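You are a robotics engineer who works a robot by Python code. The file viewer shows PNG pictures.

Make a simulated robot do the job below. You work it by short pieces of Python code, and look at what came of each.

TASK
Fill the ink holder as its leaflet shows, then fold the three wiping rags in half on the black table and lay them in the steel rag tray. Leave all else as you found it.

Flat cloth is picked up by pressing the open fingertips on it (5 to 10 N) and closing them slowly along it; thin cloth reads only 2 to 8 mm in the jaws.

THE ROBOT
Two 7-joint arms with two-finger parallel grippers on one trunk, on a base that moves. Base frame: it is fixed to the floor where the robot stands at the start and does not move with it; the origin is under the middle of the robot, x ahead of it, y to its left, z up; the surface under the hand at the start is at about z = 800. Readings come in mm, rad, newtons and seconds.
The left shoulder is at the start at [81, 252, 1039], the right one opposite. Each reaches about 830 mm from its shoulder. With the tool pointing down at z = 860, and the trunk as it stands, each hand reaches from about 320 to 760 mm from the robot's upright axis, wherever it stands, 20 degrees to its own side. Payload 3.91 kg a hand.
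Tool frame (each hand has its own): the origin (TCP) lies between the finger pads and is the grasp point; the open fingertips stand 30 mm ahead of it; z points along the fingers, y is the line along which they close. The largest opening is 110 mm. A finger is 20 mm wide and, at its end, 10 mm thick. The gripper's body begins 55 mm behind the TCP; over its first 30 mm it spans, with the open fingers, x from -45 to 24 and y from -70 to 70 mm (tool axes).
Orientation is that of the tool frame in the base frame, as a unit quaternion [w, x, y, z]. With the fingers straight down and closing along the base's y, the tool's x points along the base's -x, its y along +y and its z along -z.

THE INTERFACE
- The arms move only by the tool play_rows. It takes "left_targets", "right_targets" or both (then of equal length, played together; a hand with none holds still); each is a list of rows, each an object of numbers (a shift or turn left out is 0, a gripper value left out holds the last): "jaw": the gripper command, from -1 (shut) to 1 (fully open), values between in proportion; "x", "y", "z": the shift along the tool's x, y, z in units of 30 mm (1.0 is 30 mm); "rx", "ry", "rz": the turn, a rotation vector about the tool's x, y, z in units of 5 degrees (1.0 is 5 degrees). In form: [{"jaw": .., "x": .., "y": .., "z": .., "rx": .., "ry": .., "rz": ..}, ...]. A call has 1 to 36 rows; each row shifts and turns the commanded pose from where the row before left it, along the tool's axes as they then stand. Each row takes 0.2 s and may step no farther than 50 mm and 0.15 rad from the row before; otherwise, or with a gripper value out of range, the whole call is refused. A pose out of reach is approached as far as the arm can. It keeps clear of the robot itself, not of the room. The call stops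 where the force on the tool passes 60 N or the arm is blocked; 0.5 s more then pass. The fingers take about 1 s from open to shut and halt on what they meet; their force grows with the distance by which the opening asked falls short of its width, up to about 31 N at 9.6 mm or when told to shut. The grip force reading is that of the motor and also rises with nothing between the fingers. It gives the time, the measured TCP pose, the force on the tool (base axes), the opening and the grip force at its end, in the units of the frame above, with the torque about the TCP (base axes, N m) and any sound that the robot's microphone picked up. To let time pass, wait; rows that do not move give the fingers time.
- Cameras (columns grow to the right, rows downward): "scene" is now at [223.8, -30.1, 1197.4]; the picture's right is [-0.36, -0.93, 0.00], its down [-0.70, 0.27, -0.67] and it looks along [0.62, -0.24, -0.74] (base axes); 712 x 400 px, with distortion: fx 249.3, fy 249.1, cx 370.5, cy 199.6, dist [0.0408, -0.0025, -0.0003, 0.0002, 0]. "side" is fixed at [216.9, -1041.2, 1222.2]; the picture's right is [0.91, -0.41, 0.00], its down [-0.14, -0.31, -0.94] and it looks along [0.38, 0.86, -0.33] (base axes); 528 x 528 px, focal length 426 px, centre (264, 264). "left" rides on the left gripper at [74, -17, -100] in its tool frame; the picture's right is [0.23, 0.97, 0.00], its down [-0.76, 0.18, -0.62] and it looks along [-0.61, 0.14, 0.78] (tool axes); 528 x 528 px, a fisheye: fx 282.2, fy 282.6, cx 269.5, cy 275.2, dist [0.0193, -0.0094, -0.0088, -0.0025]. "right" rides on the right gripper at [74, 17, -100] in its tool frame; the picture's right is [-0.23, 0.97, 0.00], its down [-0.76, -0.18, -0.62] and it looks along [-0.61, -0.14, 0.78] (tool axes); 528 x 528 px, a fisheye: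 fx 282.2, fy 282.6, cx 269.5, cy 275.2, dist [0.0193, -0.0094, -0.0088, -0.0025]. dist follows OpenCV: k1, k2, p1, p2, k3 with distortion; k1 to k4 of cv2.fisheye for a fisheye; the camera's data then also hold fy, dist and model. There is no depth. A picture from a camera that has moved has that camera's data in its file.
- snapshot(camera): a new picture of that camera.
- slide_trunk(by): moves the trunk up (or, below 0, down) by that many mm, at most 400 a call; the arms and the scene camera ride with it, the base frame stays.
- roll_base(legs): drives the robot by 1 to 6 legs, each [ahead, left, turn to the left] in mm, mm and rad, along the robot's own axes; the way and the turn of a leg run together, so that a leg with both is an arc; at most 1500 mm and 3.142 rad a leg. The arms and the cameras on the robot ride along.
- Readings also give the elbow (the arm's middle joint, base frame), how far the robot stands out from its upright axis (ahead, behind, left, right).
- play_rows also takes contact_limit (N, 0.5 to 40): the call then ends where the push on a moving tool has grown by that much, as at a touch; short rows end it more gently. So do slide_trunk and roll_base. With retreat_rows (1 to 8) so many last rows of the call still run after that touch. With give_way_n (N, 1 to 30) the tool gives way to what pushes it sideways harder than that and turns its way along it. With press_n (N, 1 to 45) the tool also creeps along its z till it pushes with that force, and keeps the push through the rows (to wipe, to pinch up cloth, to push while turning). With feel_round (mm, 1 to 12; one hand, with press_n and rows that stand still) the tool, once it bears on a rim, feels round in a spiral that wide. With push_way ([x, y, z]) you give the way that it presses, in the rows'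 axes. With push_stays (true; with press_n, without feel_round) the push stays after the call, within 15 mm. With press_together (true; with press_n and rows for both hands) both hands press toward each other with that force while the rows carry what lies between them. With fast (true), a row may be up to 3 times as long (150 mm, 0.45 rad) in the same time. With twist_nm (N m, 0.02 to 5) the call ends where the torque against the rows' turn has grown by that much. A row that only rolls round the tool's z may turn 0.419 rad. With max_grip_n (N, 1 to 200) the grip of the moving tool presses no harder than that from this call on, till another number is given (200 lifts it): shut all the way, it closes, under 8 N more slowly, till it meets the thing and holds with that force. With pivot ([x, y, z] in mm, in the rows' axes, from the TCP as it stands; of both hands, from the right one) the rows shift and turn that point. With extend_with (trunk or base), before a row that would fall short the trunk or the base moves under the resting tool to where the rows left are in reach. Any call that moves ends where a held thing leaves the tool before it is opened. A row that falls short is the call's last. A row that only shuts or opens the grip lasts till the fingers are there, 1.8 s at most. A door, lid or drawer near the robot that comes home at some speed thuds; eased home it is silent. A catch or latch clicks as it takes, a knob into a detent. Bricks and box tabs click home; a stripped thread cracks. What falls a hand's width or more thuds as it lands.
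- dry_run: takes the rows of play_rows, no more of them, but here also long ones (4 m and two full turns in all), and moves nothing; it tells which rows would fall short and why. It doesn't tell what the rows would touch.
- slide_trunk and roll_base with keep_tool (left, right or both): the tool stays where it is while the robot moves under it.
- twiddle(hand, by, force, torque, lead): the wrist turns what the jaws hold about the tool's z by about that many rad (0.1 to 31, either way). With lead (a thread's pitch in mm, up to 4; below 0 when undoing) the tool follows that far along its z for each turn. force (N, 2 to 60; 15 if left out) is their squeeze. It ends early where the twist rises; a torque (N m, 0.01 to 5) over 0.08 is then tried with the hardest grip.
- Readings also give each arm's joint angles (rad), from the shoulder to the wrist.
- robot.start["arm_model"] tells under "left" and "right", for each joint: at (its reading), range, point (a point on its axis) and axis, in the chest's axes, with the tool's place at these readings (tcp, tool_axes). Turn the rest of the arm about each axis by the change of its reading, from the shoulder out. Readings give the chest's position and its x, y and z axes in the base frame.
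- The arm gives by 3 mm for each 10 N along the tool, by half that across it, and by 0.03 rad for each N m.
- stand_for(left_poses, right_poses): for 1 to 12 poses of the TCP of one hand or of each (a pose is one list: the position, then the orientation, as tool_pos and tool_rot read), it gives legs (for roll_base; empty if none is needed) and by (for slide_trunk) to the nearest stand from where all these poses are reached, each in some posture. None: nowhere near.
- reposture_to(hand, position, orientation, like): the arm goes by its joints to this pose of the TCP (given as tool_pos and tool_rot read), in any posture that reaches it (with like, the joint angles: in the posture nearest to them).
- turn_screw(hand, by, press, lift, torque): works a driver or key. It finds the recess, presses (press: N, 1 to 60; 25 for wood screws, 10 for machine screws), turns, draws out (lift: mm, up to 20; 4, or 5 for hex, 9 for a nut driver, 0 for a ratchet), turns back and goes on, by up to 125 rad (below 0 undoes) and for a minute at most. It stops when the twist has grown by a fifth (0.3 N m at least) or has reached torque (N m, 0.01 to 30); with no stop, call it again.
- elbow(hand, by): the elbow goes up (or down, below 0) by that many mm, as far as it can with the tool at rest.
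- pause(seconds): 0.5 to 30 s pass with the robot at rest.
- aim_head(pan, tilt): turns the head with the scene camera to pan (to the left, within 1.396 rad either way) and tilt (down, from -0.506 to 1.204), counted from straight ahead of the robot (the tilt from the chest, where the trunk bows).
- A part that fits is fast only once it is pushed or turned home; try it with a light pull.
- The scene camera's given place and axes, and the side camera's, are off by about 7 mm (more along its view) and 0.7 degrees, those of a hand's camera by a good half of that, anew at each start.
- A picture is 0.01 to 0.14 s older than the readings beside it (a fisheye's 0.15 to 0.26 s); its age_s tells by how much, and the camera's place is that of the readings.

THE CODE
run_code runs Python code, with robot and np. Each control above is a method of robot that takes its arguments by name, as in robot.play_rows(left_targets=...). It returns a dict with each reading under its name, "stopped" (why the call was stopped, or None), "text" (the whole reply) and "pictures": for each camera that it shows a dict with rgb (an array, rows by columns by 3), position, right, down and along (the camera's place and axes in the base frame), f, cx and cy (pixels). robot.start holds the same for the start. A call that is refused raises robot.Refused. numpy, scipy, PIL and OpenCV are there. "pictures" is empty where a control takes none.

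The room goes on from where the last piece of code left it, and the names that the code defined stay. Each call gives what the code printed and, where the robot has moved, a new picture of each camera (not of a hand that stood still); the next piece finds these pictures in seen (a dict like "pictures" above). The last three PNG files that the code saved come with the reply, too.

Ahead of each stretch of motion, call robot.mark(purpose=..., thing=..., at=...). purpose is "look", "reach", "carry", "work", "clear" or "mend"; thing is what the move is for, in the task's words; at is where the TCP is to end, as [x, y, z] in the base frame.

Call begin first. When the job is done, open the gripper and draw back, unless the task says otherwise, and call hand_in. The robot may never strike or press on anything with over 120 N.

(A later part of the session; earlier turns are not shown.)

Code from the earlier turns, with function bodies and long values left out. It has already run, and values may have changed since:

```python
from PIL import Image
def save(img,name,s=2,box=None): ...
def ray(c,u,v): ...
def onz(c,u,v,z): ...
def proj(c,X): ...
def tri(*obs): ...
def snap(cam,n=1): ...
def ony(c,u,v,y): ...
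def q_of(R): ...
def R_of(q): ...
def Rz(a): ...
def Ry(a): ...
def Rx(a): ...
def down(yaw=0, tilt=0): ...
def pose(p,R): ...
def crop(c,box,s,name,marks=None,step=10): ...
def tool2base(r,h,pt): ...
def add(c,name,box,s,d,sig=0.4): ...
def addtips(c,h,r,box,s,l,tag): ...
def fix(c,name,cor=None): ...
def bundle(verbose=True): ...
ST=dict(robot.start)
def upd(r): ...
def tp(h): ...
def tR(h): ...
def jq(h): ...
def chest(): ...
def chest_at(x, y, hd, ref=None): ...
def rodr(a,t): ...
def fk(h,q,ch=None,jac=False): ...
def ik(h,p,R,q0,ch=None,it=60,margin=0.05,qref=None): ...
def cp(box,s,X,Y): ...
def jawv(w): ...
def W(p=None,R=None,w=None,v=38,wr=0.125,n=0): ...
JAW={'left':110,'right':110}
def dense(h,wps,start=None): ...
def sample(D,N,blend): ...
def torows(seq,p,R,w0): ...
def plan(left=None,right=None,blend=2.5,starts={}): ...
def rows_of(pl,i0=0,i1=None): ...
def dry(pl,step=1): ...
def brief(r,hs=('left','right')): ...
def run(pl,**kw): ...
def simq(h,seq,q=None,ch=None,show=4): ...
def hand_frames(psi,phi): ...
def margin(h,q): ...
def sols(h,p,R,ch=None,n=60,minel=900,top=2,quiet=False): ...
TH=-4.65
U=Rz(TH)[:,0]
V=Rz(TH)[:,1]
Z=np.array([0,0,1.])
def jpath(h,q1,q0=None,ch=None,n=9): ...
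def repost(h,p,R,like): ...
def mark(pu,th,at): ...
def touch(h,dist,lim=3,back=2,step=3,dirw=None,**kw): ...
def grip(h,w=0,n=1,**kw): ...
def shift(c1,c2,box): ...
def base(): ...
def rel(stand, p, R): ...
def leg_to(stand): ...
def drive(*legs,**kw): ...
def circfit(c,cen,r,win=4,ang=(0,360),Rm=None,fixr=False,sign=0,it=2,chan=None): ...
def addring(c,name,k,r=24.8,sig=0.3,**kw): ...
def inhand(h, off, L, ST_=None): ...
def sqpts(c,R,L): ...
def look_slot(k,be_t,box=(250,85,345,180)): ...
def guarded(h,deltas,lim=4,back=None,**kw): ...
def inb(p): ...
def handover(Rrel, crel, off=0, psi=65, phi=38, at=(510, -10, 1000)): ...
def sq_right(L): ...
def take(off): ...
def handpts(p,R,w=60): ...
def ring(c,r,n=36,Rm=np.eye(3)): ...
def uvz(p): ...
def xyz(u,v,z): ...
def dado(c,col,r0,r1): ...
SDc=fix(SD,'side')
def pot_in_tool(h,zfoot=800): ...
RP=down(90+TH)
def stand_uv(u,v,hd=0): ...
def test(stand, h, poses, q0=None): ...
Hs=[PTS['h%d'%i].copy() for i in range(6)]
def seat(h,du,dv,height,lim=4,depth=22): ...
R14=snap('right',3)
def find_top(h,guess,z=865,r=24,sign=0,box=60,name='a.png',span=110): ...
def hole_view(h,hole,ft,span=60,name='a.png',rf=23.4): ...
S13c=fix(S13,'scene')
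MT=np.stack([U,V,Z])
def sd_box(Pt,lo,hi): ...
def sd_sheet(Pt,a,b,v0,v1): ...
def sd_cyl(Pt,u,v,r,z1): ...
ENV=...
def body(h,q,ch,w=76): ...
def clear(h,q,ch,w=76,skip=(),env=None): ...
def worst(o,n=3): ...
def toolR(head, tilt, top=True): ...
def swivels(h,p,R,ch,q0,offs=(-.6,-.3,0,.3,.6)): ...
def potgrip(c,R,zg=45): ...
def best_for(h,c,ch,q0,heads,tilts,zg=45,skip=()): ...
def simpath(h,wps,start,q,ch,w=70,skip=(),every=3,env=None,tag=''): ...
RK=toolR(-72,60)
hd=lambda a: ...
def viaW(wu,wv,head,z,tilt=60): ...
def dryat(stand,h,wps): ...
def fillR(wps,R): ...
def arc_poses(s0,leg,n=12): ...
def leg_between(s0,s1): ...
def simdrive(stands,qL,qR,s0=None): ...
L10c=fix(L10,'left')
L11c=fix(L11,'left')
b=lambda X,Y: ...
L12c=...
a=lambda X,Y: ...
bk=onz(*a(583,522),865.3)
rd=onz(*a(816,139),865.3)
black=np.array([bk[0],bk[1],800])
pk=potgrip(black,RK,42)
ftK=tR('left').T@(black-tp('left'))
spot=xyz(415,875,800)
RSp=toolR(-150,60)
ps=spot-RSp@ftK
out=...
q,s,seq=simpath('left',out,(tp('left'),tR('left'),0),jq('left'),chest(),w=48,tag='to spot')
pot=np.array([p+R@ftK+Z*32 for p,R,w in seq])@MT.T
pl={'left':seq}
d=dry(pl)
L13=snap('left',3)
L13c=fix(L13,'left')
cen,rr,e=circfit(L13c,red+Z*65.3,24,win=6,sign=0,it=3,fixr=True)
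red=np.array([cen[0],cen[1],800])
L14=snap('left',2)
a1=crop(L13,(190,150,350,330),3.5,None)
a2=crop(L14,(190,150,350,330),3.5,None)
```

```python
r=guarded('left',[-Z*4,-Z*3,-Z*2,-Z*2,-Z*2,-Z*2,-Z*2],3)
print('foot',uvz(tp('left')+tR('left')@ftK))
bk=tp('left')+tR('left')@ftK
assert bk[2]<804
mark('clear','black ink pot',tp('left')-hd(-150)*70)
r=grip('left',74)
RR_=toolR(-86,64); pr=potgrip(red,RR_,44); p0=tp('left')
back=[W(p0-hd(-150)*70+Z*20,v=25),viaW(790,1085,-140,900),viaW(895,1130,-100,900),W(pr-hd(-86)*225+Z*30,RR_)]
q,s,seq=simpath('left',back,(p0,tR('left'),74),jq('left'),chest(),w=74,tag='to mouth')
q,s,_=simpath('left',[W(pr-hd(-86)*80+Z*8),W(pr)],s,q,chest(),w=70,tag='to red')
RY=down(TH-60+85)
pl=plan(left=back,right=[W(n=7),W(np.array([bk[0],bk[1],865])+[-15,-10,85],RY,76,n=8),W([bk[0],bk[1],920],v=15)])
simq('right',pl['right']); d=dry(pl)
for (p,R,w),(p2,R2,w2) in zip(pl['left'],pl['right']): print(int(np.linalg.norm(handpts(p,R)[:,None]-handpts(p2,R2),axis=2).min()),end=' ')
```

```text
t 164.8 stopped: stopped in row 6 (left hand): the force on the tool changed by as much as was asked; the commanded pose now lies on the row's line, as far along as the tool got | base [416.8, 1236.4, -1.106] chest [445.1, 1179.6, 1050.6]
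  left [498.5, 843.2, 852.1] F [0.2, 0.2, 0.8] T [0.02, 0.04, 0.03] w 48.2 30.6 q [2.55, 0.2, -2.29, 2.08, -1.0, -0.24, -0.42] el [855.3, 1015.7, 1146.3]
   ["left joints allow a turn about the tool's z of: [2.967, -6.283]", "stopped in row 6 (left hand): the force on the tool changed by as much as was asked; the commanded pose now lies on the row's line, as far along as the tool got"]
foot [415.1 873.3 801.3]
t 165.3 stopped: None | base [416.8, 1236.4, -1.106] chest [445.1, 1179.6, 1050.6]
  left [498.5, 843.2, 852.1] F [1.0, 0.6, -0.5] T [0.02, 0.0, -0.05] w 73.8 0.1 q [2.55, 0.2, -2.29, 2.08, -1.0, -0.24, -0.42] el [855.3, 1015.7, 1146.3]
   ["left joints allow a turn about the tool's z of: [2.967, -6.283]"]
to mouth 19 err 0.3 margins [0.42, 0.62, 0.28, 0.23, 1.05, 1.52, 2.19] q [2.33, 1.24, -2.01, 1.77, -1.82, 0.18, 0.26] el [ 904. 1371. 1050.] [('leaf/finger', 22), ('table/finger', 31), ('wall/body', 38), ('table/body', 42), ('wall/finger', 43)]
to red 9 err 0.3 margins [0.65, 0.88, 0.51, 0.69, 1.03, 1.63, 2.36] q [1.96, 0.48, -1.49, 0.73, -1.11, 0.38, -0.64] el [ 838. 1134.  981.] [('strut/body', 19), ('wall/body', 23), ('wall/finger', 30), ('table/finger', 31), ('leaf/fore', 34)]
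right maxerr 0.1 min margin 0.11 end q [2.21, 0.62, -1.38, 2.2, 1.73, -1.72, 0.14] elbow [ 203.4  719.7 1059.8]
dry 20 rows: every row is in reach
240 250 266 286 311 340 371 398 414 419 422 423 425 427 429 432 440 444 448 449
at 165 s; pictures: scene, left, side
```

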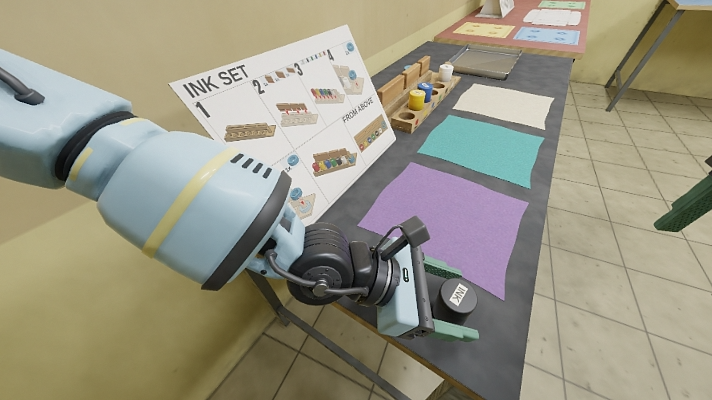

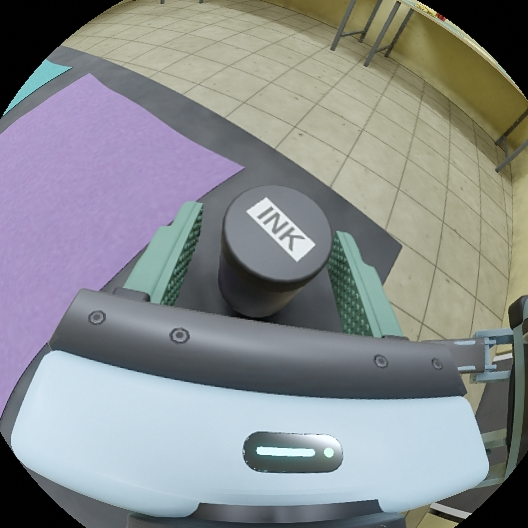

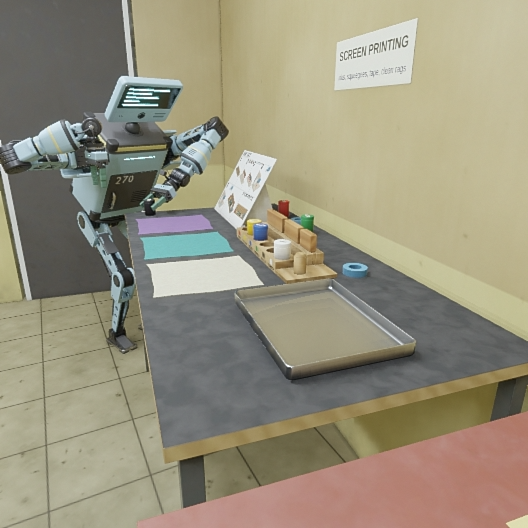

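```python
back=[W(p0-hd(-150)*70+Z*20,v=25),viaW(800,1100,-142,905),viaW(900,1150,-102,905),W(pr-hd(-86)*235+Z*30,RR_)]
q,s,seq=simpath('left',back,(p0,tR('left'),74),jq('left'),chest(),w=74,tag='to mouth')
pl=plan(left=back,right=[W(n=7),W(np.array([bk[0],bk[1],865])+[-15,-10,85],RY,76,n=8),W([bk[0],bk[1],920],v=15)])
d=dry(pl)
if 'short' not in d['text']:
    mark('reach','red ink pot',pr)
    r=run(pl)
    print(worst(clear('left',jq('left'),chest()),5))
    bk=find_top('right',bk)
    q,s,seq=simpath('left',[W(pr-hd(-86)*80+Z*8),W(pr)],(tp('left'),tR('left'),74),jq('left'),chest(),w=70,tag='to red')
```

```text
to mouth 20 err 0.2 margins [0.42, 0.62, 0.28, 0.21, 1.06, 1.44, 2.1] q [2.29, 1.28, -1.95, 1.8, -1.8, 0.2, 0.22] el [ 902. 1382. 1044.] [('table/finger', 31), ('leaf/finger', 39), ('wall/body', 39), ('table/body', 42), ('wall/finger', 44)]
dry 20 rows: every row is in reach
t 169.8 stopped: None | base [416.8, 1236.4, -1.106] chest [445.1, 1179.6, 1050.6]
  left [1021.8, 834.7, 879.5] F [0.1, 0.5, -0.4] T [-0.02, -0.03, -0.03] w 73.8 0.1 q [2.29, 1.27, -1.96, 1.8, -1.77, 0.19, 0.19] el [1010.8, 1301.5, 1046.7]
  right [484.4, 836.6, 921.9] F [-0.1, -0.4, 0.2] T [0.0, -0.02, 0.01] w 75.7 0.0 q [2.21, 0.62, -1.38, 2.21, 1.74, -1.72, 0.15] el [204.5, 718.4, 1059.8]
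   ["left joints allow a turn about the tool's z of: [4.363, -2.793]", "right joints allow a turn about the tool's z of: [2.967, -3.142]"]
  err left [-0.1 -1.1 -2.4] [0.13, 0.26, -0.47]
  err right [-0.2 -0.1  1.9] [0.11, 0.02, -0.07]
[('wall/body', 41), ('wall/finger', 46), ('wall/fore', 47), ('table/finger', 59), ('wall/wrist', 59)]
top [485.7 839.8 865. ] moved [1.1 3.1 0. ] fit 0.12
to red 9 err 0.3 margins [0.68, 0.88, 0.6, 0.68, 1.11, 1.61, 2.34] q [1.95, 0.48, -1.46, 0.71, -1.1, 0.4, -0.66] el [ 837. 1133.  979.] [('strut/body', 19), ('wall/body', 22), ('wall/finger', 30), ('table/finger', 31), ('strut/finger', 33)]
at 170 s; pictures: scene, right, left, side, a.png
```

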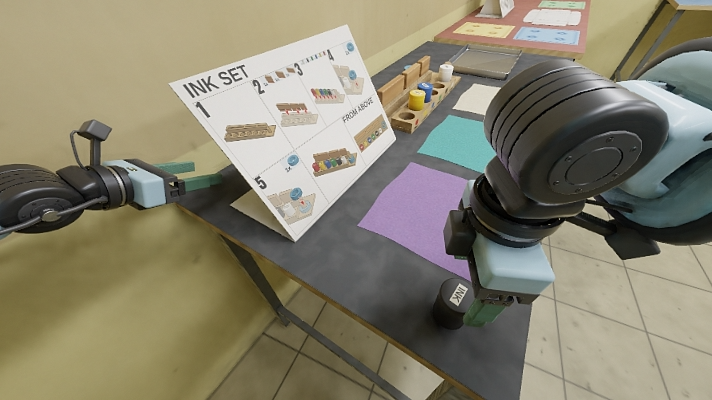

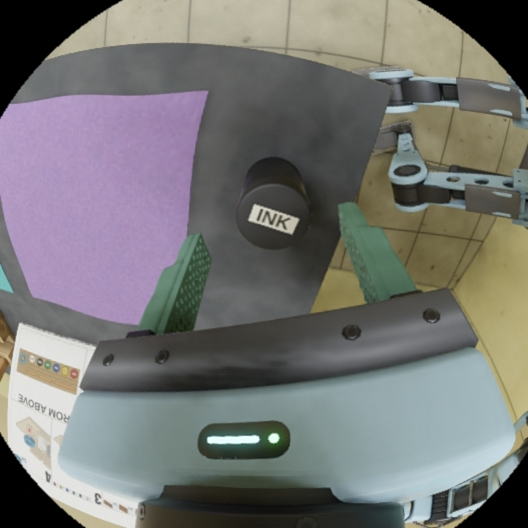

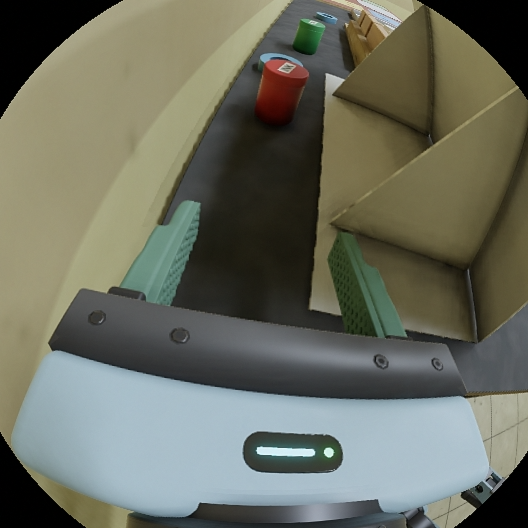

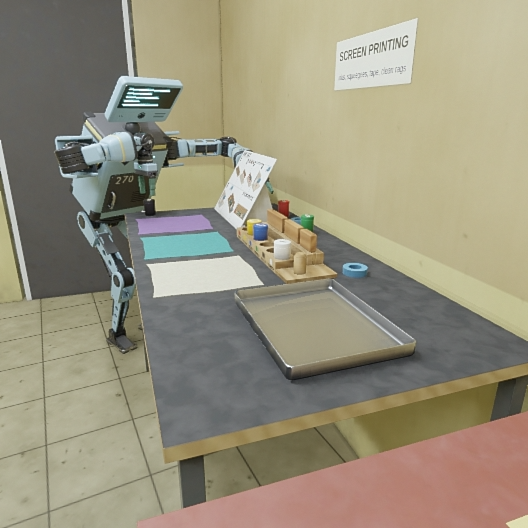

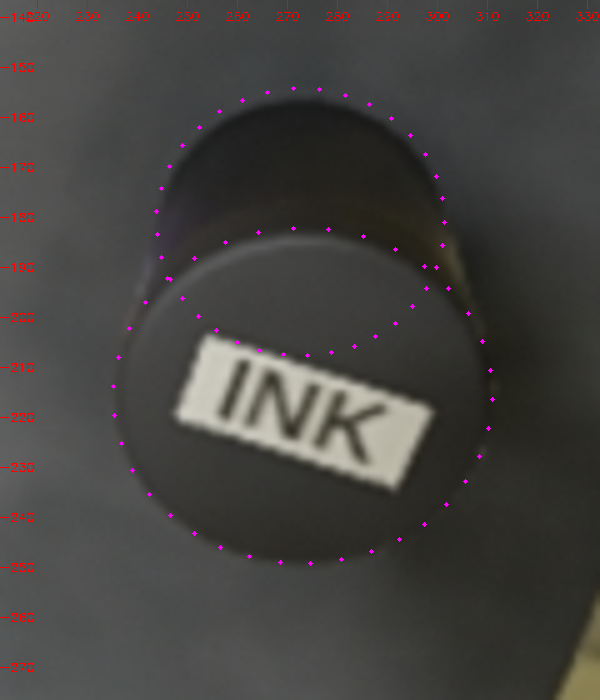

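```python
pl=plan(left=[W(pr-hd(-86)*60+Z*10,RR_,70,v=20)],right=[W(bk,RY,v=10)])
d=dry(pl)
if 'short' not in d['text']:
    r=run(pl)
    print(worst(clear('left',jq('left'),chest()),5))
    L15=snap('left',3); L15c=fix(L15,'left')
    cen,rr,e=circfit(L15c,red+Z*65.3,24,win=6,sign=0,it=3,fixr=True); print('red',uvz(cen),e)
    crop(L15,(190,80,360,260),5,'a.png',proj(L15c,np.vstack([ring(cen,24),ring(cen-Z*65,23.5)])))
```

```text
dry 12 rows: every row is in reach
t 172.6 stopped: None | base [416.8, 1236.4, -1.106] chest [445.1, 1179.1, 1052.8]
  left [1019.9, 659.8, 862.0] F [0.1, 0.1, 0.4] T [-0.01, 0.01, 0.03] w 70.4 0.1 q [2.06, 0.74, -1.72, 1.15, -1.33, 0.23, -0.23] el [977.5, 1128.2, 1012.2]
  right [485.0, 840.1, 864.4] F [-0.2, 1.0, -0.3] T [0.0, 0.03, 0.0] w 75.7 0.1 q [2.09, 0.62, -1.46, 2.24, 1.57, -1.66, 0.15] el [203.6, 717.8, 1027.6]
   ["left joints allow a turn about the tool's z of: [2.793, -5.236]", "right joints allow a turn about the tool's z of: [2.793, -3.142]"]
  err left [-0.  -1.   0.1] [-0.23, 0.19, 0.34]
  err right [-0.7  0.3 -0.6] [0.11, 0.02, -0.07]
[('strut/body', 20), ('wall/body', 27), ('wall/finger', 31), ('strut/finger', 34), ('table/finger', 41)]
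red [967.9 666.3 865.3] 0.24980528808395663
at 173 s; pictures: scene, right, left, side, a.png
```

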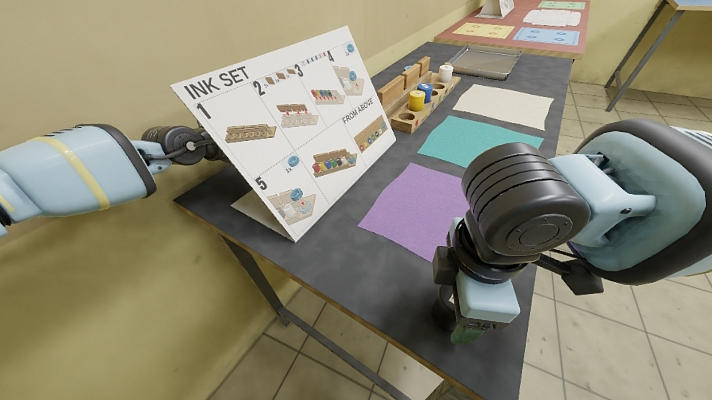

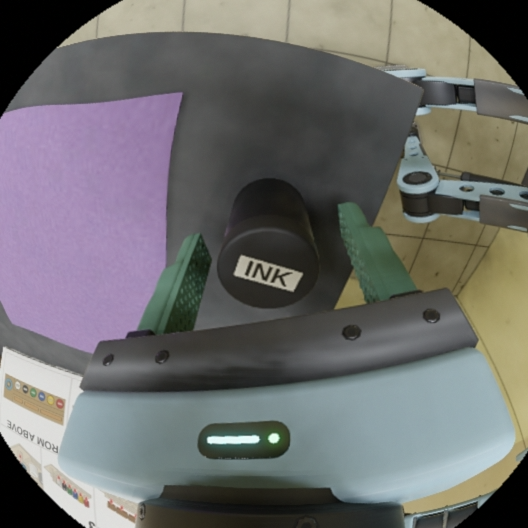

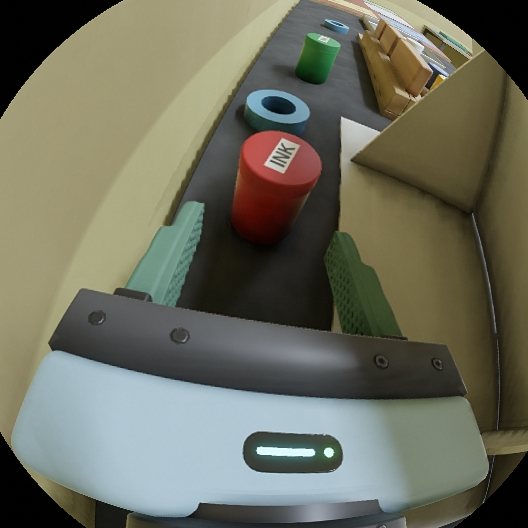

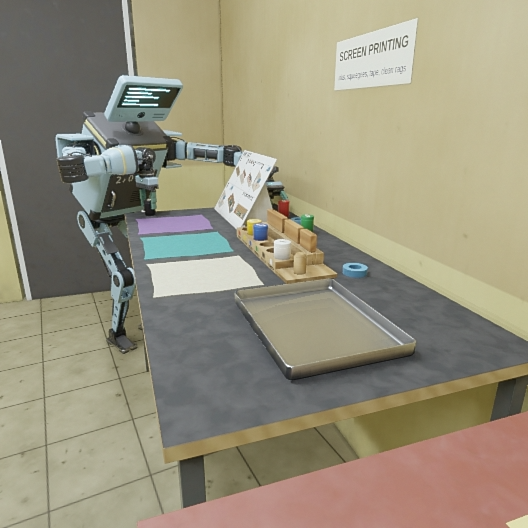

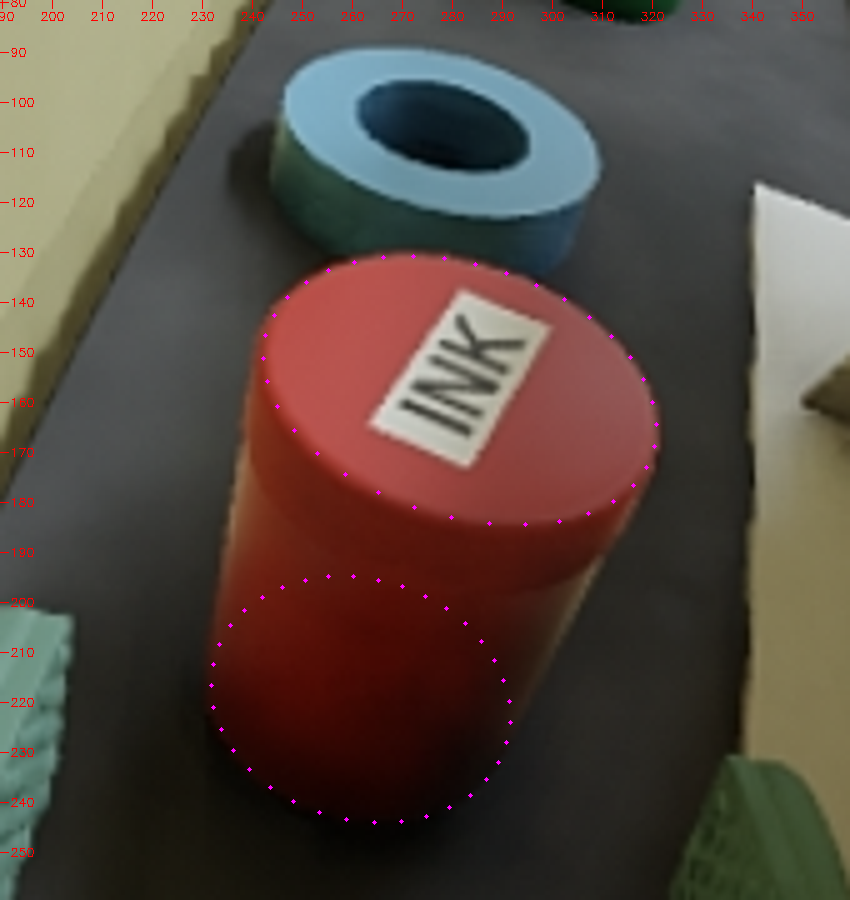

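```python
red=np.array([cen[0],cen[1],800]); pr=potgrip(red,RR_,44)
for z in(818,820,822):
    o=circfit(L15c,xyz(978,524,z),33,win=6,sign=-1,it=3); i=circfit(L15c,xyz(978,524,z),18,win=6,sign=1,it=3); print(z,uvz(o[0]),round(o[1],1),round(o[2],2),uvz(i[0]),round(i[1],1))
pl=plan(left=[W(pr-hd(-86)*30+Z*2,RR_,v=15),W(pr,v=14)],blend=2); d=dry(pl)
if 'short' not in d['text']:
    r=run(pl,contact_limit=5)
    assert not r['stopped']
    r=upd(robot.play_rows(left_targets=[dict(jaw=-1)],right_targets=[dict(jaw=-1)])); JAW['left']=JAW['right']=0; brief(r)
    ftR=tR('left').T@(red-tp('left')); ftR[1]=0; ftK=tR('right').T@(np.array([bk[0],bk[1],800])-tp('right')); ftK[1]=0; print(ftR,ftK)
    print(worst(clear('left',jq('left'),chest(),48),5))
    L16=snap('left',2)
```

```text
818 [980.8 524.3 818. ] 34.4 0.24 [980.9 524.1 818. ] 18.7
820 [980.8 527.8 820. ] 33.9 0.26 [980.8 527.6 820. ] 18.5
822 [980.7 531.4 822. ] 33.5 0.21 [980.8 531.2 822. ] 18.2
dry 7 rows: every row is in reach
t 175.6 stopped: None | base [416.8, 1236.4, -1.106] chest [445.1, 1179.1, 1052.8]
  left [1018.1, 600.9, 853.8] F [1.0, 0.5, -0.6] T [0.01, -0.02, 0.0] w 70.4 0.0 q [1.94, 0.49, -1.47, 0.75, -1.17, 0.37, -0.6] el [929.5, 1064.3, 978.6]
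   ["left joints allow a turn about the tool's z of: [2.443, -4.712]"]
  err left [-0.8 -0.9  1.9] [0.01, -0.28, 0.35]
t 176.7 stopped: None | base [416.9, 1236.4, -1.106] chest [445.1, 1179.1, 1052.8]
  left [1018.4, 601.1, 854.2] F [0.0, 0.1, 0.7] T [0.05, 0.03, -0.01] w 47.5 31.2 q [1.94, 0.49, -1.47, 0.75, -1.16, 0.38, -0.61] el [929.5, 1064.3, 978.6]
  right [485.6, 841.6, 862.8] F [0.3, 0.7, 0.4] T [0.03, -0.03, 0.01] w 47.8 31.1 q [2.09, 0.62, -1.47, 2.24, 1.57, -1.66, 0.15] el [202.8, 714.7, 1029.5]
   ["left joints allow a turn about the tool's z of: [2.443, -4.712]", "right joints allow a turn about the tool's z of: [2.793, -3.142]"]
[-42.    0.   37.6] [ 0.6  0.  62.8]
[('strut/body', 19), ('wall/body', 24), ('table/finger', 32), ('leaf/fore', 34), ('table/body', 36)]
at 177 s; pictures: scene, right, left, side
```

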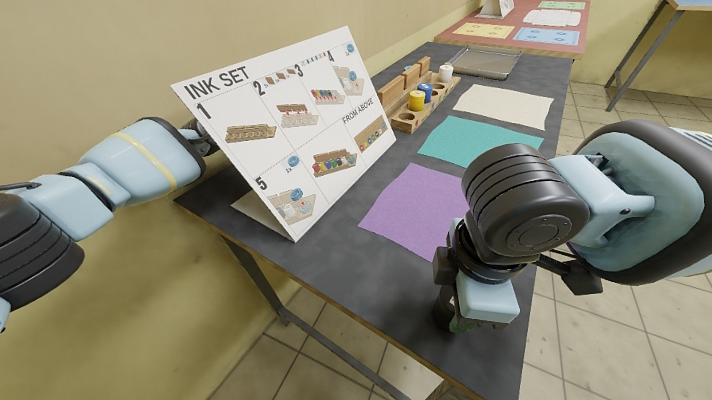

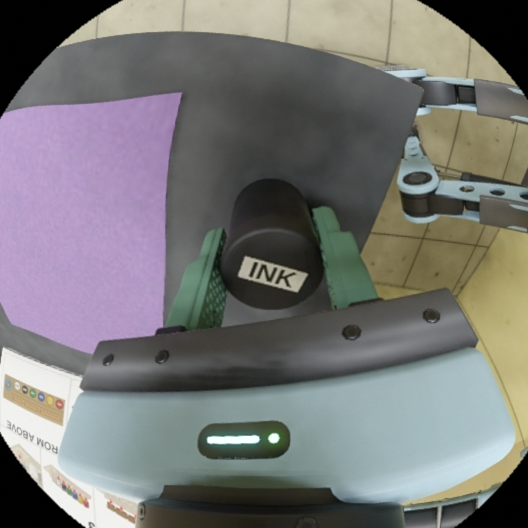

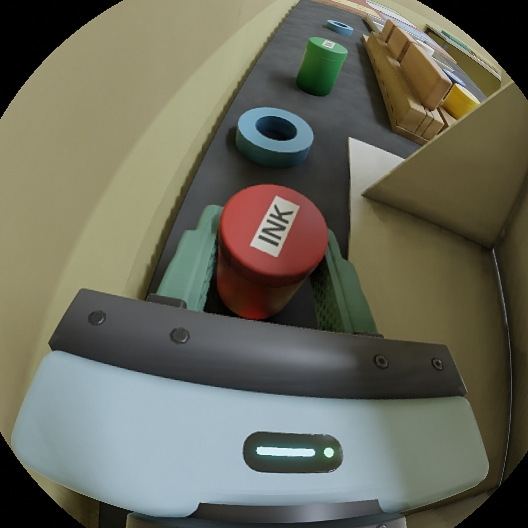

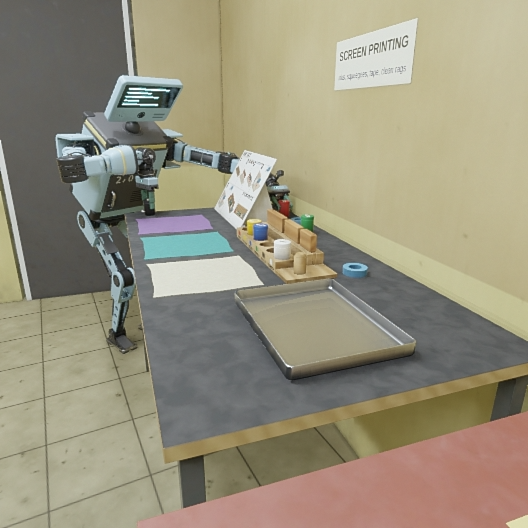

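```python
green=xyz(949.5,382,800); tape2=xyz(980,527,800); tape1=np.array([895.5,-116.5,800.])
R14c=fix(R14,'right'); print('peg',uvz(tri((R14c,175,101),(S13c,618,199),(SDc,225+673/9,210+387/9))[0]))
peg=xyz(736,-15,810)
def tapegrip(c,R,tilt): # fingertip middle 9 mm past the axis, low corner 2.5 mm over the table
    t=np.radians(tilt); tipz=2.5+10*np.sin(t); z=R[:,2]; hv=np.array([z[0],z[1],0]); hv=hv/max(np.linalg.norm(hv),1e-9)
    return np.array(c)+Z*tipz+hv*(10*np.sin(t))-z*30
qLn=np.array([2.2,.3,-1.7,1.8,-1.5,.5,.2]); qRn=np.array([2.2,.3,-1.5,1.2,1.6,-1.3,-.5])
def ev(h,p,R,ch,q0,w,skip=()):
    q,e=ik(h,p,R,q0,ch); return f"e{e:.0f} q{np.round(q,2).tolist()} {worst(clear(h,q,ch,w,skip),3)}"
sk=[('table','finger'),('pots','finger'),('block','finger'),('peg','finger')]
for ub,vb,h_ in[(205,470,5),(200,430,5),(200,450,10),(210,420,0)]:
    st=stand_uv(ub,vb,h_); ch=chest_at(*st); print('STAND',ub,vb,h_)
    for a in(-25,-35): R=toolR(a,64); print(' red',a,ev('left',Hs[0]-Z*21-R@ftR,R,ch,qLn,56,sk))
    R=toolR(30,30,False); print(' green',ev('right',potgrip(green,R,45),R,ch,qRn,76,sk))
    R=toolR(90,30,False); print(' green hole',ev('right',potgrip(Hs[3],R,56),R,ch,qRn,60,sk))
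    for a,t in((55,55),(45,45),(55,45)):
        R=toolR(a,t,True); print(' tape2',a,t,ev('right',tapegrip(tape2,R,t),R,ch,np.array([2.1,.1,-1.5,1,1.2,-.7,2.5]),84,sk))
```

```text
peg [743.2 -21.1 863.1]
STAND 205 470 5
 red -25 e0 q[2.29, 0.06, -1.97, 1.99, -2.81, 1.24, 1.88] [('block/body', 39), ('squee/finger', 40), ('leaf/finger', 45)]
 red -35 e8 q[2.28, 0.16, -1.94, 2.0, -2.81, 1.03, 1.72] [('squee/finger', 35), ('block/body', 36), ('leaf/finger', 44)]
 green e0 q[2.12, 0.48, -1.55, 1.21, 1.37, -1.06, 0.34] [('squee/cam', -9), ('squee/body', 43), ('block/cam', 44)]
 green hole e0 q[2.0, 1.27, -1.39, 1.83, 1.96, -1.31, -0.98] [('squee/body', 14), ('pots/cam', 23), ('squee/finger', 24)]
 tape2 55 55 e0 q[1.85, 0.23, -1.26, 0.89, 1.54, -0.65, 2.72] [('squee/fore', -31), ('pots/fore', -4), ('pots/elbow', 16)]
 tape2 45 45 e0 q[1.71, 0.03, -0.72, 0.89, 0.81, -1.04, 2.95] [('squee/fore', -25), ('pots/fore', -8), ('pots/elbow', 6)]
 tape2 55 45 e0 q[1.94, 0.14, -1.3, 0.75, 1.53, -0.83, 2.74] [('squee/fore', -7), ('wall/finger', 18), ('pots/fore', 24)]
STAND 200 430 5
 red -25 e1 q[2.65, -0.05, -2.3, 2.07, -2.81, 1.07, 2.33] [('block/body', 40), ('squee/finger', 40), ('leaf/finger', 45)]
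 red -35 e9 q[1.94, 0.36, -1.62, 2.07, -2.81, 1.07, 1.29] [('squee/finger', 34), ('block/body', 36), ('leaf/finger', 44)]
 green e0 q[2.13, 0.37, -1.56, 1.12, 1.37, -1.06, 0.36] [('squee/cam', -9), ('squee/body', 43), ('block/cam', 44)]
 green hole e0 q[2.0, 1.19, -1.39, 1.86, 1.92, -1.27, -0.88] [('squee/body', 14), ('pots/cam', 23), ('squee/finger', 24)]
 tape2 55 55 e0 q[1.87, 0.09, -1.25, 0.72, 1.55, -0.64, 2.67] [('squee/fore', -29), ('pots/fore', -3), ('wall/finger', 18)]
 tape2 45 45 e0 q[1.8, -0.07, -0.82, 0.69, 0.87, -0.94, 2.95] [('squee/fore', -15), ('pots/fore', 5), ('pots/elbow', 22)]
 tape2 55 45 e0 q[1.96, -0.04, -1.28, 0.5, 1.56, -0.82, 2.64] [('squee/fore', -2), ('wall/finger', 18), ('pots/fore', 26)]
STAND 200 450 10
 red -25 e0 q[2.33, 0.01, -2.0, 1.94, -2.81, 1.13, 1.89] [('block/body', 39), ('squee/finger', 40), ('leaf/finger', 45)]
 red -35 e6 q[2.05, 0.18, -1.73, 1.95, -2.81, 1.0, 1.4] [('squee/finger', 35), ('block/body', 35), ('leaf/finger', 44)]
 green e0 q[2.13, 0.58, -1.56, 1.29, 1.34, -1.07, 0.41] [('squee/cam', -9), ('squee/body', 43), ('block/cam', 44)]
 green hole e0 q[1.99, 1.38, -1.4, 1.91, 1.96, -1.27, -0.94] [('squee/body', 14), ('pots/cam', 23), ('squee/finger', 24)]
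 tape2 55 55 e0 q[1.85, 0.34, -1.29, 1.0, 1.47, -0.62, 2.85] [('squee/fore', -33), ('pots/fore', -1), ('pots/elbow', 7)]
 tape2 45 45 e0 q[1.62, 0.06, -0.54, 0.98, 0.66, -1.12, 2.95] [('squee/fore', -34), ('pots/fore', -21), ('pots/elbow', -3)]
 tape2 55 45 e0 q[1.93, 0.26, -1.32, 0.87, 1.48, -0.81, 2.86] [('squee/fore', -7), ('wall/finger', 18), ('pots/elbow', 23)]
STAND 210 420 0
 red -25 e3 q[2.72, -0.01, -2.38, 2.19, -2.81, 1.14, 2.44] [('block/body', 40), ('squee/finger', 41), ('leaf/finger', 46)]
 red -35 e14 q[1.98, 0.51, -1.66, 2.2, -2.81, 1.12, 1.36] [('squee/finger', 33), ('block/body', 36), ('leaf/finger', 40)]
 green e0 q[2.13, 0.2, -1.56, 1.0, 1.39, -1.06, 0.32] [('squee/cam', -9), ('squee/body', 43), ('block/cam', 44)]
 green hole e0 q[2.01, 1.04, -1.39, 1.82, 1.89, -1.28, -0.84] [('squee/body', 14), ('pots/cam', 23), ('squee/finger', 24)]
 tape2 55 55 e0 q[1.9, -0.14, -1.21, 0.46, 1.63, -0.66, 2.48] [('squee/fore', -26), ('pots/fore', -1), ('wall/finger', 18)]
 tape2 45 45 e0 q[1.98, -0.24, -1.29, 0.37, 1.41, -0.75, 2.86] [('squee/fore', 0), ('leaf/fore', 23), ('wall/finger', 23)]
 tape2 55 45 e14 q[1.97, -0.2, -1.31, 0.39, 1.61, -0.8, 2.59] [('squee/fore', -5), ('pots/fore', 18), ('strut/finger', 26)]
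at 177 s; pictures: none, as the robot has not moved
```

```python
def ask(**kw):
    r=robot.stand_for(**kw)
    if r.get('legs') is None: print('  none',r['text']); return
    s=base()
    for lg in r['legs']: s=arc_poses(s,lg,1)[-1]
    print('  stand u,v,hd',uvz([s[0],s[1],0])[:2],round(s[2]-TH,1),'by',r['by'])
for a,t in((60,30),(60,20),(70,35),(45,10)):
    R=toolR(a,t,False); print('tape2',a,t); ask(right_poses=[pose(tapegrip(tape2,R,t),R),pose(Hs[3]+Z*50,RP)])
print('green'); ask(right_poses=[pose(green+Z*65,down(60)),pose(Hs[3]+Z*50,RP)])
for du in (0,40,80):
    print('far',du); ask(right_poses=[pose(xyz(900+du,200,865),down(60))])
```

```text
tape2 60 30
  stand u,v,hd [164.4 647.9] 31.3 by 0.0
tape2 60 20
  stand u,v,hd [1451.2  552.1] -73.7 by 0.0
tape2 70 35
  stand u,v,hd [1451.2  552.1] -73.7 by 0.0
tape2 45 10
  stand u,v,hd [1451.2  552.1] -73.7 by 0.0
green
  stand u,v,hd [1451.2  552.1] -73.7 by 0.0
far 0
  stand u,v,hd [1476.3  655.1] -58.7 by 0.0
far 40
  stand u,v,hd [1476.3  655.1] -58.7 by 0.0
far 80
  stand u,v,hd [1462.5  822.3] -58.7 by 0.0
at 177 s; pictures: scene, side
```

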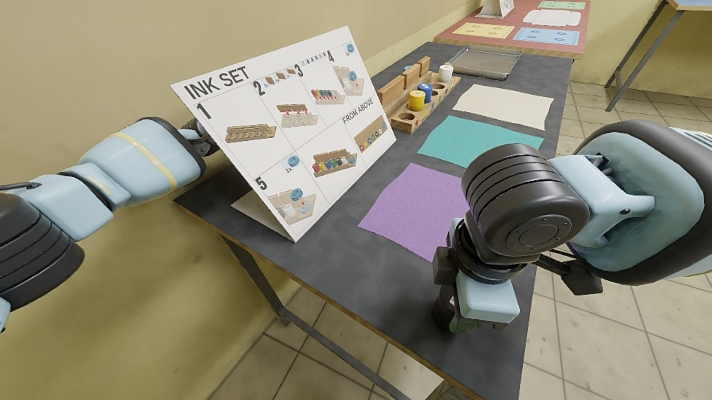

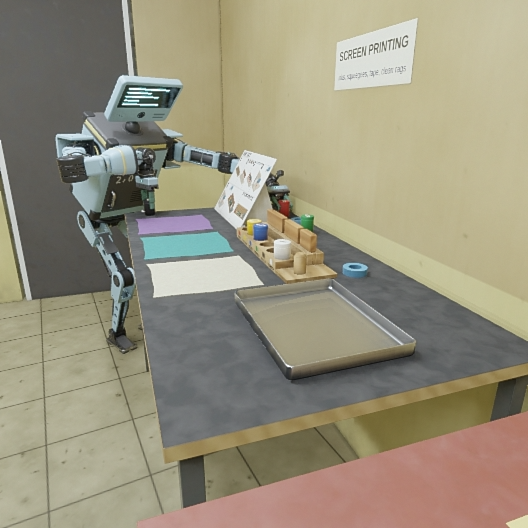

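```python
def onplane(c,u,v,p0,n):
    d=ray(c,u,v); return c['position']+d*((p0-c['position'])@n)/(d@n)
b1=np.array([189.7,-122,0]); M1=Rz(np.degrees(-0.086))
for yy in(-150,-180):
    print(yy,[(M1.T@(onplane(SDc,u,v,b1+M1@[0,yy,0],M1[:,1])-b1)).round() for u,v in[(83,378),(112,312),(60,398),(127,318),(104,348)]])
for ub,vb,h_ in[(190,500,20),(190,540,20),(180,520,30),(180,560,30),(180,600,30),(165,580,40)]:
    st=stand_uv(ub,vb,h_); ch=chest_at(*st); print('STAND',ub,vb,h_,uvz(fk('right',qRn,ch)[2][1]).round())
    q0=np.array([2.3,.3,-1.9,1.0,1.6,-1.2,-.3])
    R=toolR(60,10,False); print(' green',ev('right',potgrip(green,R,48),R,ch,q0,76,sk))
    for a,t,top in((60,30,False),(70,25,False),(55,35,False),(65,35,True)):
        R=toolR(a,t,top); print(' tape2',a,t,ev('right',tapegrip(tape2,R,t),R,ch,q0+[0,0,0,0,0,0,2.8*top],82,sk))
```

```text
-150 [array([  -2., -150.,  742.]), array([  65., -150.,  872.]), array([ -47., -150.,  707.]), array([  90., -150.,  855.]), array([  43., -150.,  799.])]
-180 [array([   2., -180.,  761.]), array([  66., -180.,  885.]), array([ -41., -180.,  727.]), array([  90., -180.,  870.]), array([  45., -180.,  816.])]
STAND 190 500 20 [ 353.  291. 1039.]
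 green e0 q[2.32, 0.74, -1.84, 1.07, 1.82, -1.33, -0.41] [('wall/body', 32), ('wall/finger', 51), ('squee/body', 58)]
 tape2 60 30 e0 q[2.15, 0.56, -1.7, 0.97, 1.82, -0.95, -0.36] [('wall/body', 17), ('wall/finger', 18), ('leaf/fore', 23)]
 tape2 70 25 e0 q[2.14, 0.46, -1.68, 0.76, 1.9, -1.12, -0.65] [('wall/body', 9), ('leaf/fore', 13), ('wall/finger', 15)]
 tape2 55 35 e0 q[2.15, 0.63, -1.72, 1.1, 1.75, -0.82, -0.19] [('wall/finger', 20), ('wall/body', 24), ('squee/fore', 29)]
 tape2 65 35 e0 q[2.11, 0.61, -1.65, 0.99, 1.88, -0.91, 2.63] [('wall/finger', 16), ('wall/body', 25), ('squee/fore', 26)]
STAND 190 540 20 [ 353.  331. 1039.]
 green e0 q[2.33, 0.82, -1.85, 1.09, 1.83, -1.33, -0.47] [('wall/body', 32), ('wall/finger', 51), ('squee/body', 58)]
 tape2 60 30 e0 q[2.15, 0.66, -1.71, 1.04, 1.84, -0.95, -0.4] [('wall/body', 17), ('wall/finger', 18), ('leaf/fore', 20)]
 tape2 70 25 e0 q[2.15, 0.57, -1.69, 0.85, 1.92, -1.12, -0.67] [('wall/body', 9), ('leaf/fore', 11), ('wall/finger', 15)]
 tape2 55 35 e0 q[2.15, 0.73, -1.73, 1.16, 1.77, -0.82, -0.25] [('wall/finger', 20), ('wall/body', 24), ('squee/fore', 30)]
 tape2 65 35 e0 q[2.11, 0.7, -1.66, 1.05, 1.91, -0.91, 2.58] [('wall/finger', 16), ('wall/body', 25), ('squee/fore', 26)]
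STAND 180 520 30 [ 377.  343. 1039.]
 green e0 q[2.41, 1.09, -1.92, 1.25, 1.79, -1.33, -0.4] [('wall/body', 32), ('wall/finger', 51), ('squee/body', 58)]
 tape2 60 30 e0 q[2.2, 0.93, -1.78, 1.21, 1.81, -0.91, -0.31] [('wall/body', 17), ('wall/finger', 18), ('leaf/fore', 26)]
 tape2 70 25 e0 q[2.19, 0.85, -1.76, 1.06, 1.9, -1.07, -0.57] [('wall/body', 9), ('wall/finger', 15), ('leaf/fore', 18)]
 tape2 55 35 e0 q[2.2, 0.98, -1.8, 1.32, 1.74, -0.78, -0.16] [('wall/finger', 20), ('wall/body', 24), ('block/cam', 31)]
 tape2 65 35 e0 q[2.15, 0.96, -1.73, 1.22, 1.9, -0.86, 2.66] [('wall/finger', 16), ('wall/body', 25), ('squee/fore', 30)]
STAND 180 560 30 [ 377.  383. 1039.]
 green e0 q[2.42, 1.16, -1.93, 1.24, 1.79, -1.34, -0.48] [('wall/body', 32), ('wall/finger', 51), ('squee/body', 58)]
 tape2 60 30 e0 q[2.22, 1.01, -1.8, 1.25, 1.84, -0.92, -0.38] [('wall/body', 17), ('wall/finger', 18), ('leaf/fore', 22)]
 tape2 70 25 e0 q[2.2, 0.94, -1.77, 1.1, 1.92, -1.07, -0.62] [('wall/body', 9), ('leaf/fore', 14), ('wall/finger', 15)]
 tape2 55 35 e0 q[2.21, 1.07, -1.82, 1.34, 1.78, -0.79, -0.24] [('wall/finger', 20), ('wall/body', 24), ('leaf/fore', 30)]
 tape2 65 35 e0 q[2.16, 1.05, -1.74, 1.24, 1.94, -0.87, 2.58] [('wall/finger', 16), ('wall/body', 25), ('squee/fore', 31)]
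STAND 180 600 30 [ 377.  423. 1039.]
 green e0 q[2.44, 1.22, -1.95, 1.22, 1.79, -1.36, -0.56] [('wall/body', 32), ('wall/finger', 51), ('squee/body', 58)]
 tape2 60 30 e0 q[2.23, 1.09, -1.81, 1.26, 1.88, -0.93, -0.46] [('leaf/fore', 17), ('wall/body', 17), ('wall/finger', 18)]
 tape2 70 25 e0 q[2.22, 1.02, -1.79, 1.12, 1.95, -1.08, -0.69] [('wall/body', 9), ('leaf/fore', 9), ('wall/finger', 15)]
 tape2 55 35 e0 q[2.22, 1.15, -1.82, 1.35, 1.83, -0.8, -0.33] [('wall/finger', 20), ('wall/body', 24), ('leaf/fore', 25)]
 tape2 65 35 e0 q[2.17, 1.12, -1.76, 1.25, 1.99, -0.89, 2.5] [('wall/finger', 16), ('wall/body', 25), ('squee/fore', 31)]
STAND 165 580 40 [ 390.  440. 1039.]
 green e0 q[2.56, 1.46, -1.99, 1.28, 1.71, -1.42, -0.55] [('wall/body', 32), ('wall/finger', 51), ('squee/body', 58)]
 tape2 60 30 e0 q[2.32, 1.33, -1.91, 1.34, 1.87, -0.92, -0.45] [('wall/body', 17), ('leaf/fore', 17), ('wall/finger', 18)]
 tape2 70 25 e0 q[2.3, 1.26, -1.88, 1.21, 1.94, -1.07, -0.67] [('wall/body', 9), ('leaf/fore', 11), ('wall/finger', 15)]
 tape2 55 35 e0 q[2.32, 1.39, -1.93, 1.43, 1.82, -0.79, -0.32] [('wall/finger', 20), ('wall/body', 25), ('leaf/fore', 26)]
 tape2 65 35 e0 q[2.27, 1.36, -1.87, 1.32, 2.0, -0.87, 2.5] [('wall/finger', 16), ('wall/body', 25), ('wall/cam', 31)]
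at 177 s; pictures: none, as the robot has not moved
```

```python
BODY=np.array([(50,y) for y in(-110,-50,0,50,110)]+[(40,y) for y in(-175,175)]+[(x,y) for x in(-30,-100,-200,-316) for y in(-220,220)],float)
stA=stand_uv(130,470,0); chA=chest_at(*stA)
RH=toolR(-38,64); goalR=Hs[0]-RH@ftR; goalK=Hs[4]-RP@ftK-V*1.5-U*0.7
print(ev('left',goalR-Z*21,RH,chA,qLn,56,sk)); print(ev('left',goalR+Z*60,RH,chA,qLn,56,sk))
pr=tp('left')
Rtrav=RK@RK.T@toolR(-80,64)
outL=[W(pr+Z*18,v=12),W(pr-hd(-86)*120+Z*25,v=25),W(pr-hd(-86)*270+Z*45),W(xyz(885,1015,935),toolR(-78,64))]
pRt,RRt=rel(stA,goalK+Z*70-U*130,RP)
outR=[W(tp('right')+Z*70,v=20),W(pRt,RRt)]
qL,s,seq=simpath('left',outL,(tp('left'),tR('left'),0),jq('left'),chest(),w=48,tag='out')
pl=plan(left=outL,right=outR); qR=simq('right',pl['right'])[-1][0]; dry(pl)
way=[stand_uv(110,1190,-35),stand_uv(10,800,-3),stA]
legs=simdrive(way,qL,qR)
pe,Re,_=fk('left',qL,chA); print('left at A',uvz(pe))
q,s,seq=simpath('left',[W(goalR+Z*55-hd(-38)*30,RH),W(goalR+Z*15),W(goalR-Z*21)],(pe,Re,0),qL,chA,w=48,skip=sk,tag='to hole')
dryat(stA,'left',[W(pe,Re),W(goalR+Z*55-hd(-38)*30,RH),W(goalR-Z*21,RH)])
```

```text
e0 q[1.94, 0.35, -1.59, 1.84, -2.81, 0.9, 1.23] [('block/body', 34), ('squee/finger', 34), ('leaf/body', 40)]
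e0 q[2.18, 0.36, -1.62, 1.88, -2.6, 0.92, 1.26] [('squee/finger', 48), ('leaf/finger', 63), ('leaf/body', 80)]
out 16 err 0.2 margins [0.63, 0.89, 0.63, 0.2, 0.56, 1.48, 2.24] q [2.33, 1.63, -1.83, 2.31, -2.3, 0.53, 0.76] el [ 864. 1490. 1036.] [('strut/body', 21), ('wall/body', 24), ('leaf/fore', 32), ('table/finger', 36), ('table/body', 40)]
right maxerr 0.1 min margin 0.13 end q [2.2, 1.13, -1.28, 1.94, 1.72, -1.88, -0.73] elbow [  43.1  773.4 1058.7]
dry 16 rows: every row is in reach
leg [ -85.4 -203.3    0.4] body-table 235 legs-frame 119 [('leaf/lfinger', 100), ('wall/lfinger', 115), ('wall/lbody', 123), ('table/lfinger', 125)]
leg [  32.8 -406.6    0.6] body-table 236 legs-frame 116 [('table/rfinger', 126), ('table/lfinger', 176), ('table/relbow', 183), ('table/lbody', 199)]
leg [ 128.6 -326.8    0.1] body-table 134 legs-frame 77 [('pots/rfinger', 75), ('leaf/lfinger', 82), ('block/rfinger', 95), ('table/lfinger', 110)]
left at A [640.1 828.5 931. ]
to hole 16 err 0.3 margins [0.63, 0.74, 0.73, 0.13, 0.05, 1.06, 1.58] q [1.96, 0.35, -1.63, 1.84, -2.81, 0.89, 1.27] el [528. 808. 975.] [('block/body', 34), ('squee/finger', 36), ('leaf/body', 40), ('leaf/finger', 45), ('table/body', 49)]
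dry 13 rows: every row is in reach
at 177 s; pictures: scene, side
```

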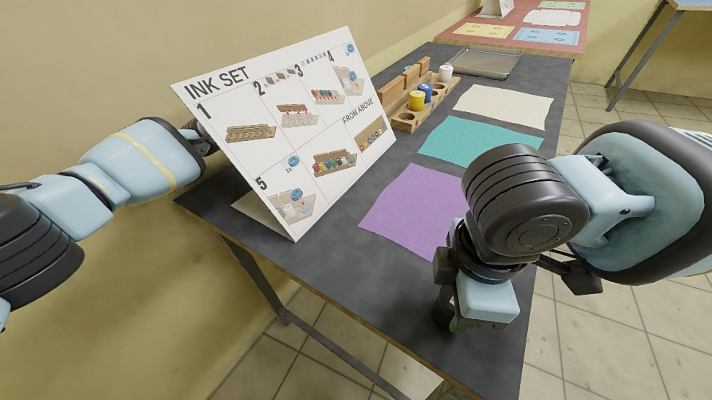

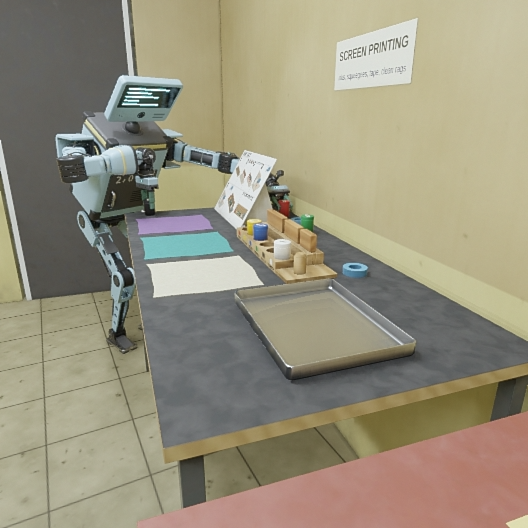

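```python
mark('carry','red ink pot and black ink pot',goalR-Z*21)
r=run(pl)
assert not r['stopped']
legs=simdrive(way,jq('left'),jq('right'))
r=drive(*legs); print(uvz([*base()[:2],0]),base()[2]-TH)
L17=snap('left',1)
a1=crop(L16,(190,150,350,330),3.5,None); a2=crop(L17,(190,150,350,330),3.5,None); Image.fromarray(np.hstack([a1,a2])).save('a.png')
```

```text
t 180.4 stopped: None | base [416.9, 1236.4, -1.106] chest [445.7, 1177.4, 1052.6]
  left [966.9, 940.2, 933.8] F [0.0, 1.1, -2.5] T [0.01, -0.01, 0.02] w 47.5 31.0 q [2.3, 1.63, -1.79, 2.3, -2.27, 0.51, 0.74] el [981.8, 1419.1, 1036.9]
  right [315.0, 666.8, 966.6] F [0.0, -0.4, -2.3] T [0.0, 0.0, -0.03] w 47.8 30.9 q [2.22, 1.14, -1.28, 1.94, 1.72, -1.87, -0.74] el [41.5, 775.3, 1058.7]
   ["left joints allow a turn about the tool's z of: [3.665, -2.269]", "right joints allow a turn about the tool's z of: [3.665, -2.269]"]
  err left [ 2.5  0.3 -1.2] [0.15, 0.39, -0.32]
  err right [-1.4 -0.3  1.6] [-0.06, -0.25, -0.14]
leg [ -85.4 -203.3    0.4] body-table 235 legs-frame 119 [('leaf/lfinger', 101), ('wall/lfinger', 113), ('wall/lbody', 120), ('table/lfinger', 125)]
leg [  32.8 -406.6    0.6] body-table 236 legs-frame 116 [('table/rfinger', 129), ('table/lfinger', 177), ('table/relbow', 186), ('table/lbody', 201)]
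leg [ 128.6 -326.8    0.1] body-table 134 legs-frame 77 [('pots/rfinger', 77), ('leaf/lfinger', 82), ('block/rfinger', 98), ('table/lfinger', 110)]
t 189.6 stopped: None | base [170.7, 457.2, -0.079] chest [233.4, 451.9, 1052.5]
  left [705.9, 775.6, 933.6] F [-0.4, 0.6, -1.6] T [0.02, 0.02, -0.04] w 47.5 30.7 q [2.3, 1.63, -1.79, 2.3, -2.27, 0.51, 0.74] el [309.4, 1033.0, 1035.1]
  right [604.0, 77.6, 967.0] F [0.1, 0.0, -1.6] T [0.02, -0.01, -0.01] w 47.8 31.2 q [2.22, 1.14, -1.28, 1.94, 1.72, -1.87, -0.74] el [370.5, -100.6, 1059.0]
stands out [549.0, 315.0, 655.0, 614.0]
[133.1 469.5   0. ] 0.12363341846649689
at 190 s; pictures: scene, right, left, side, a.png
```

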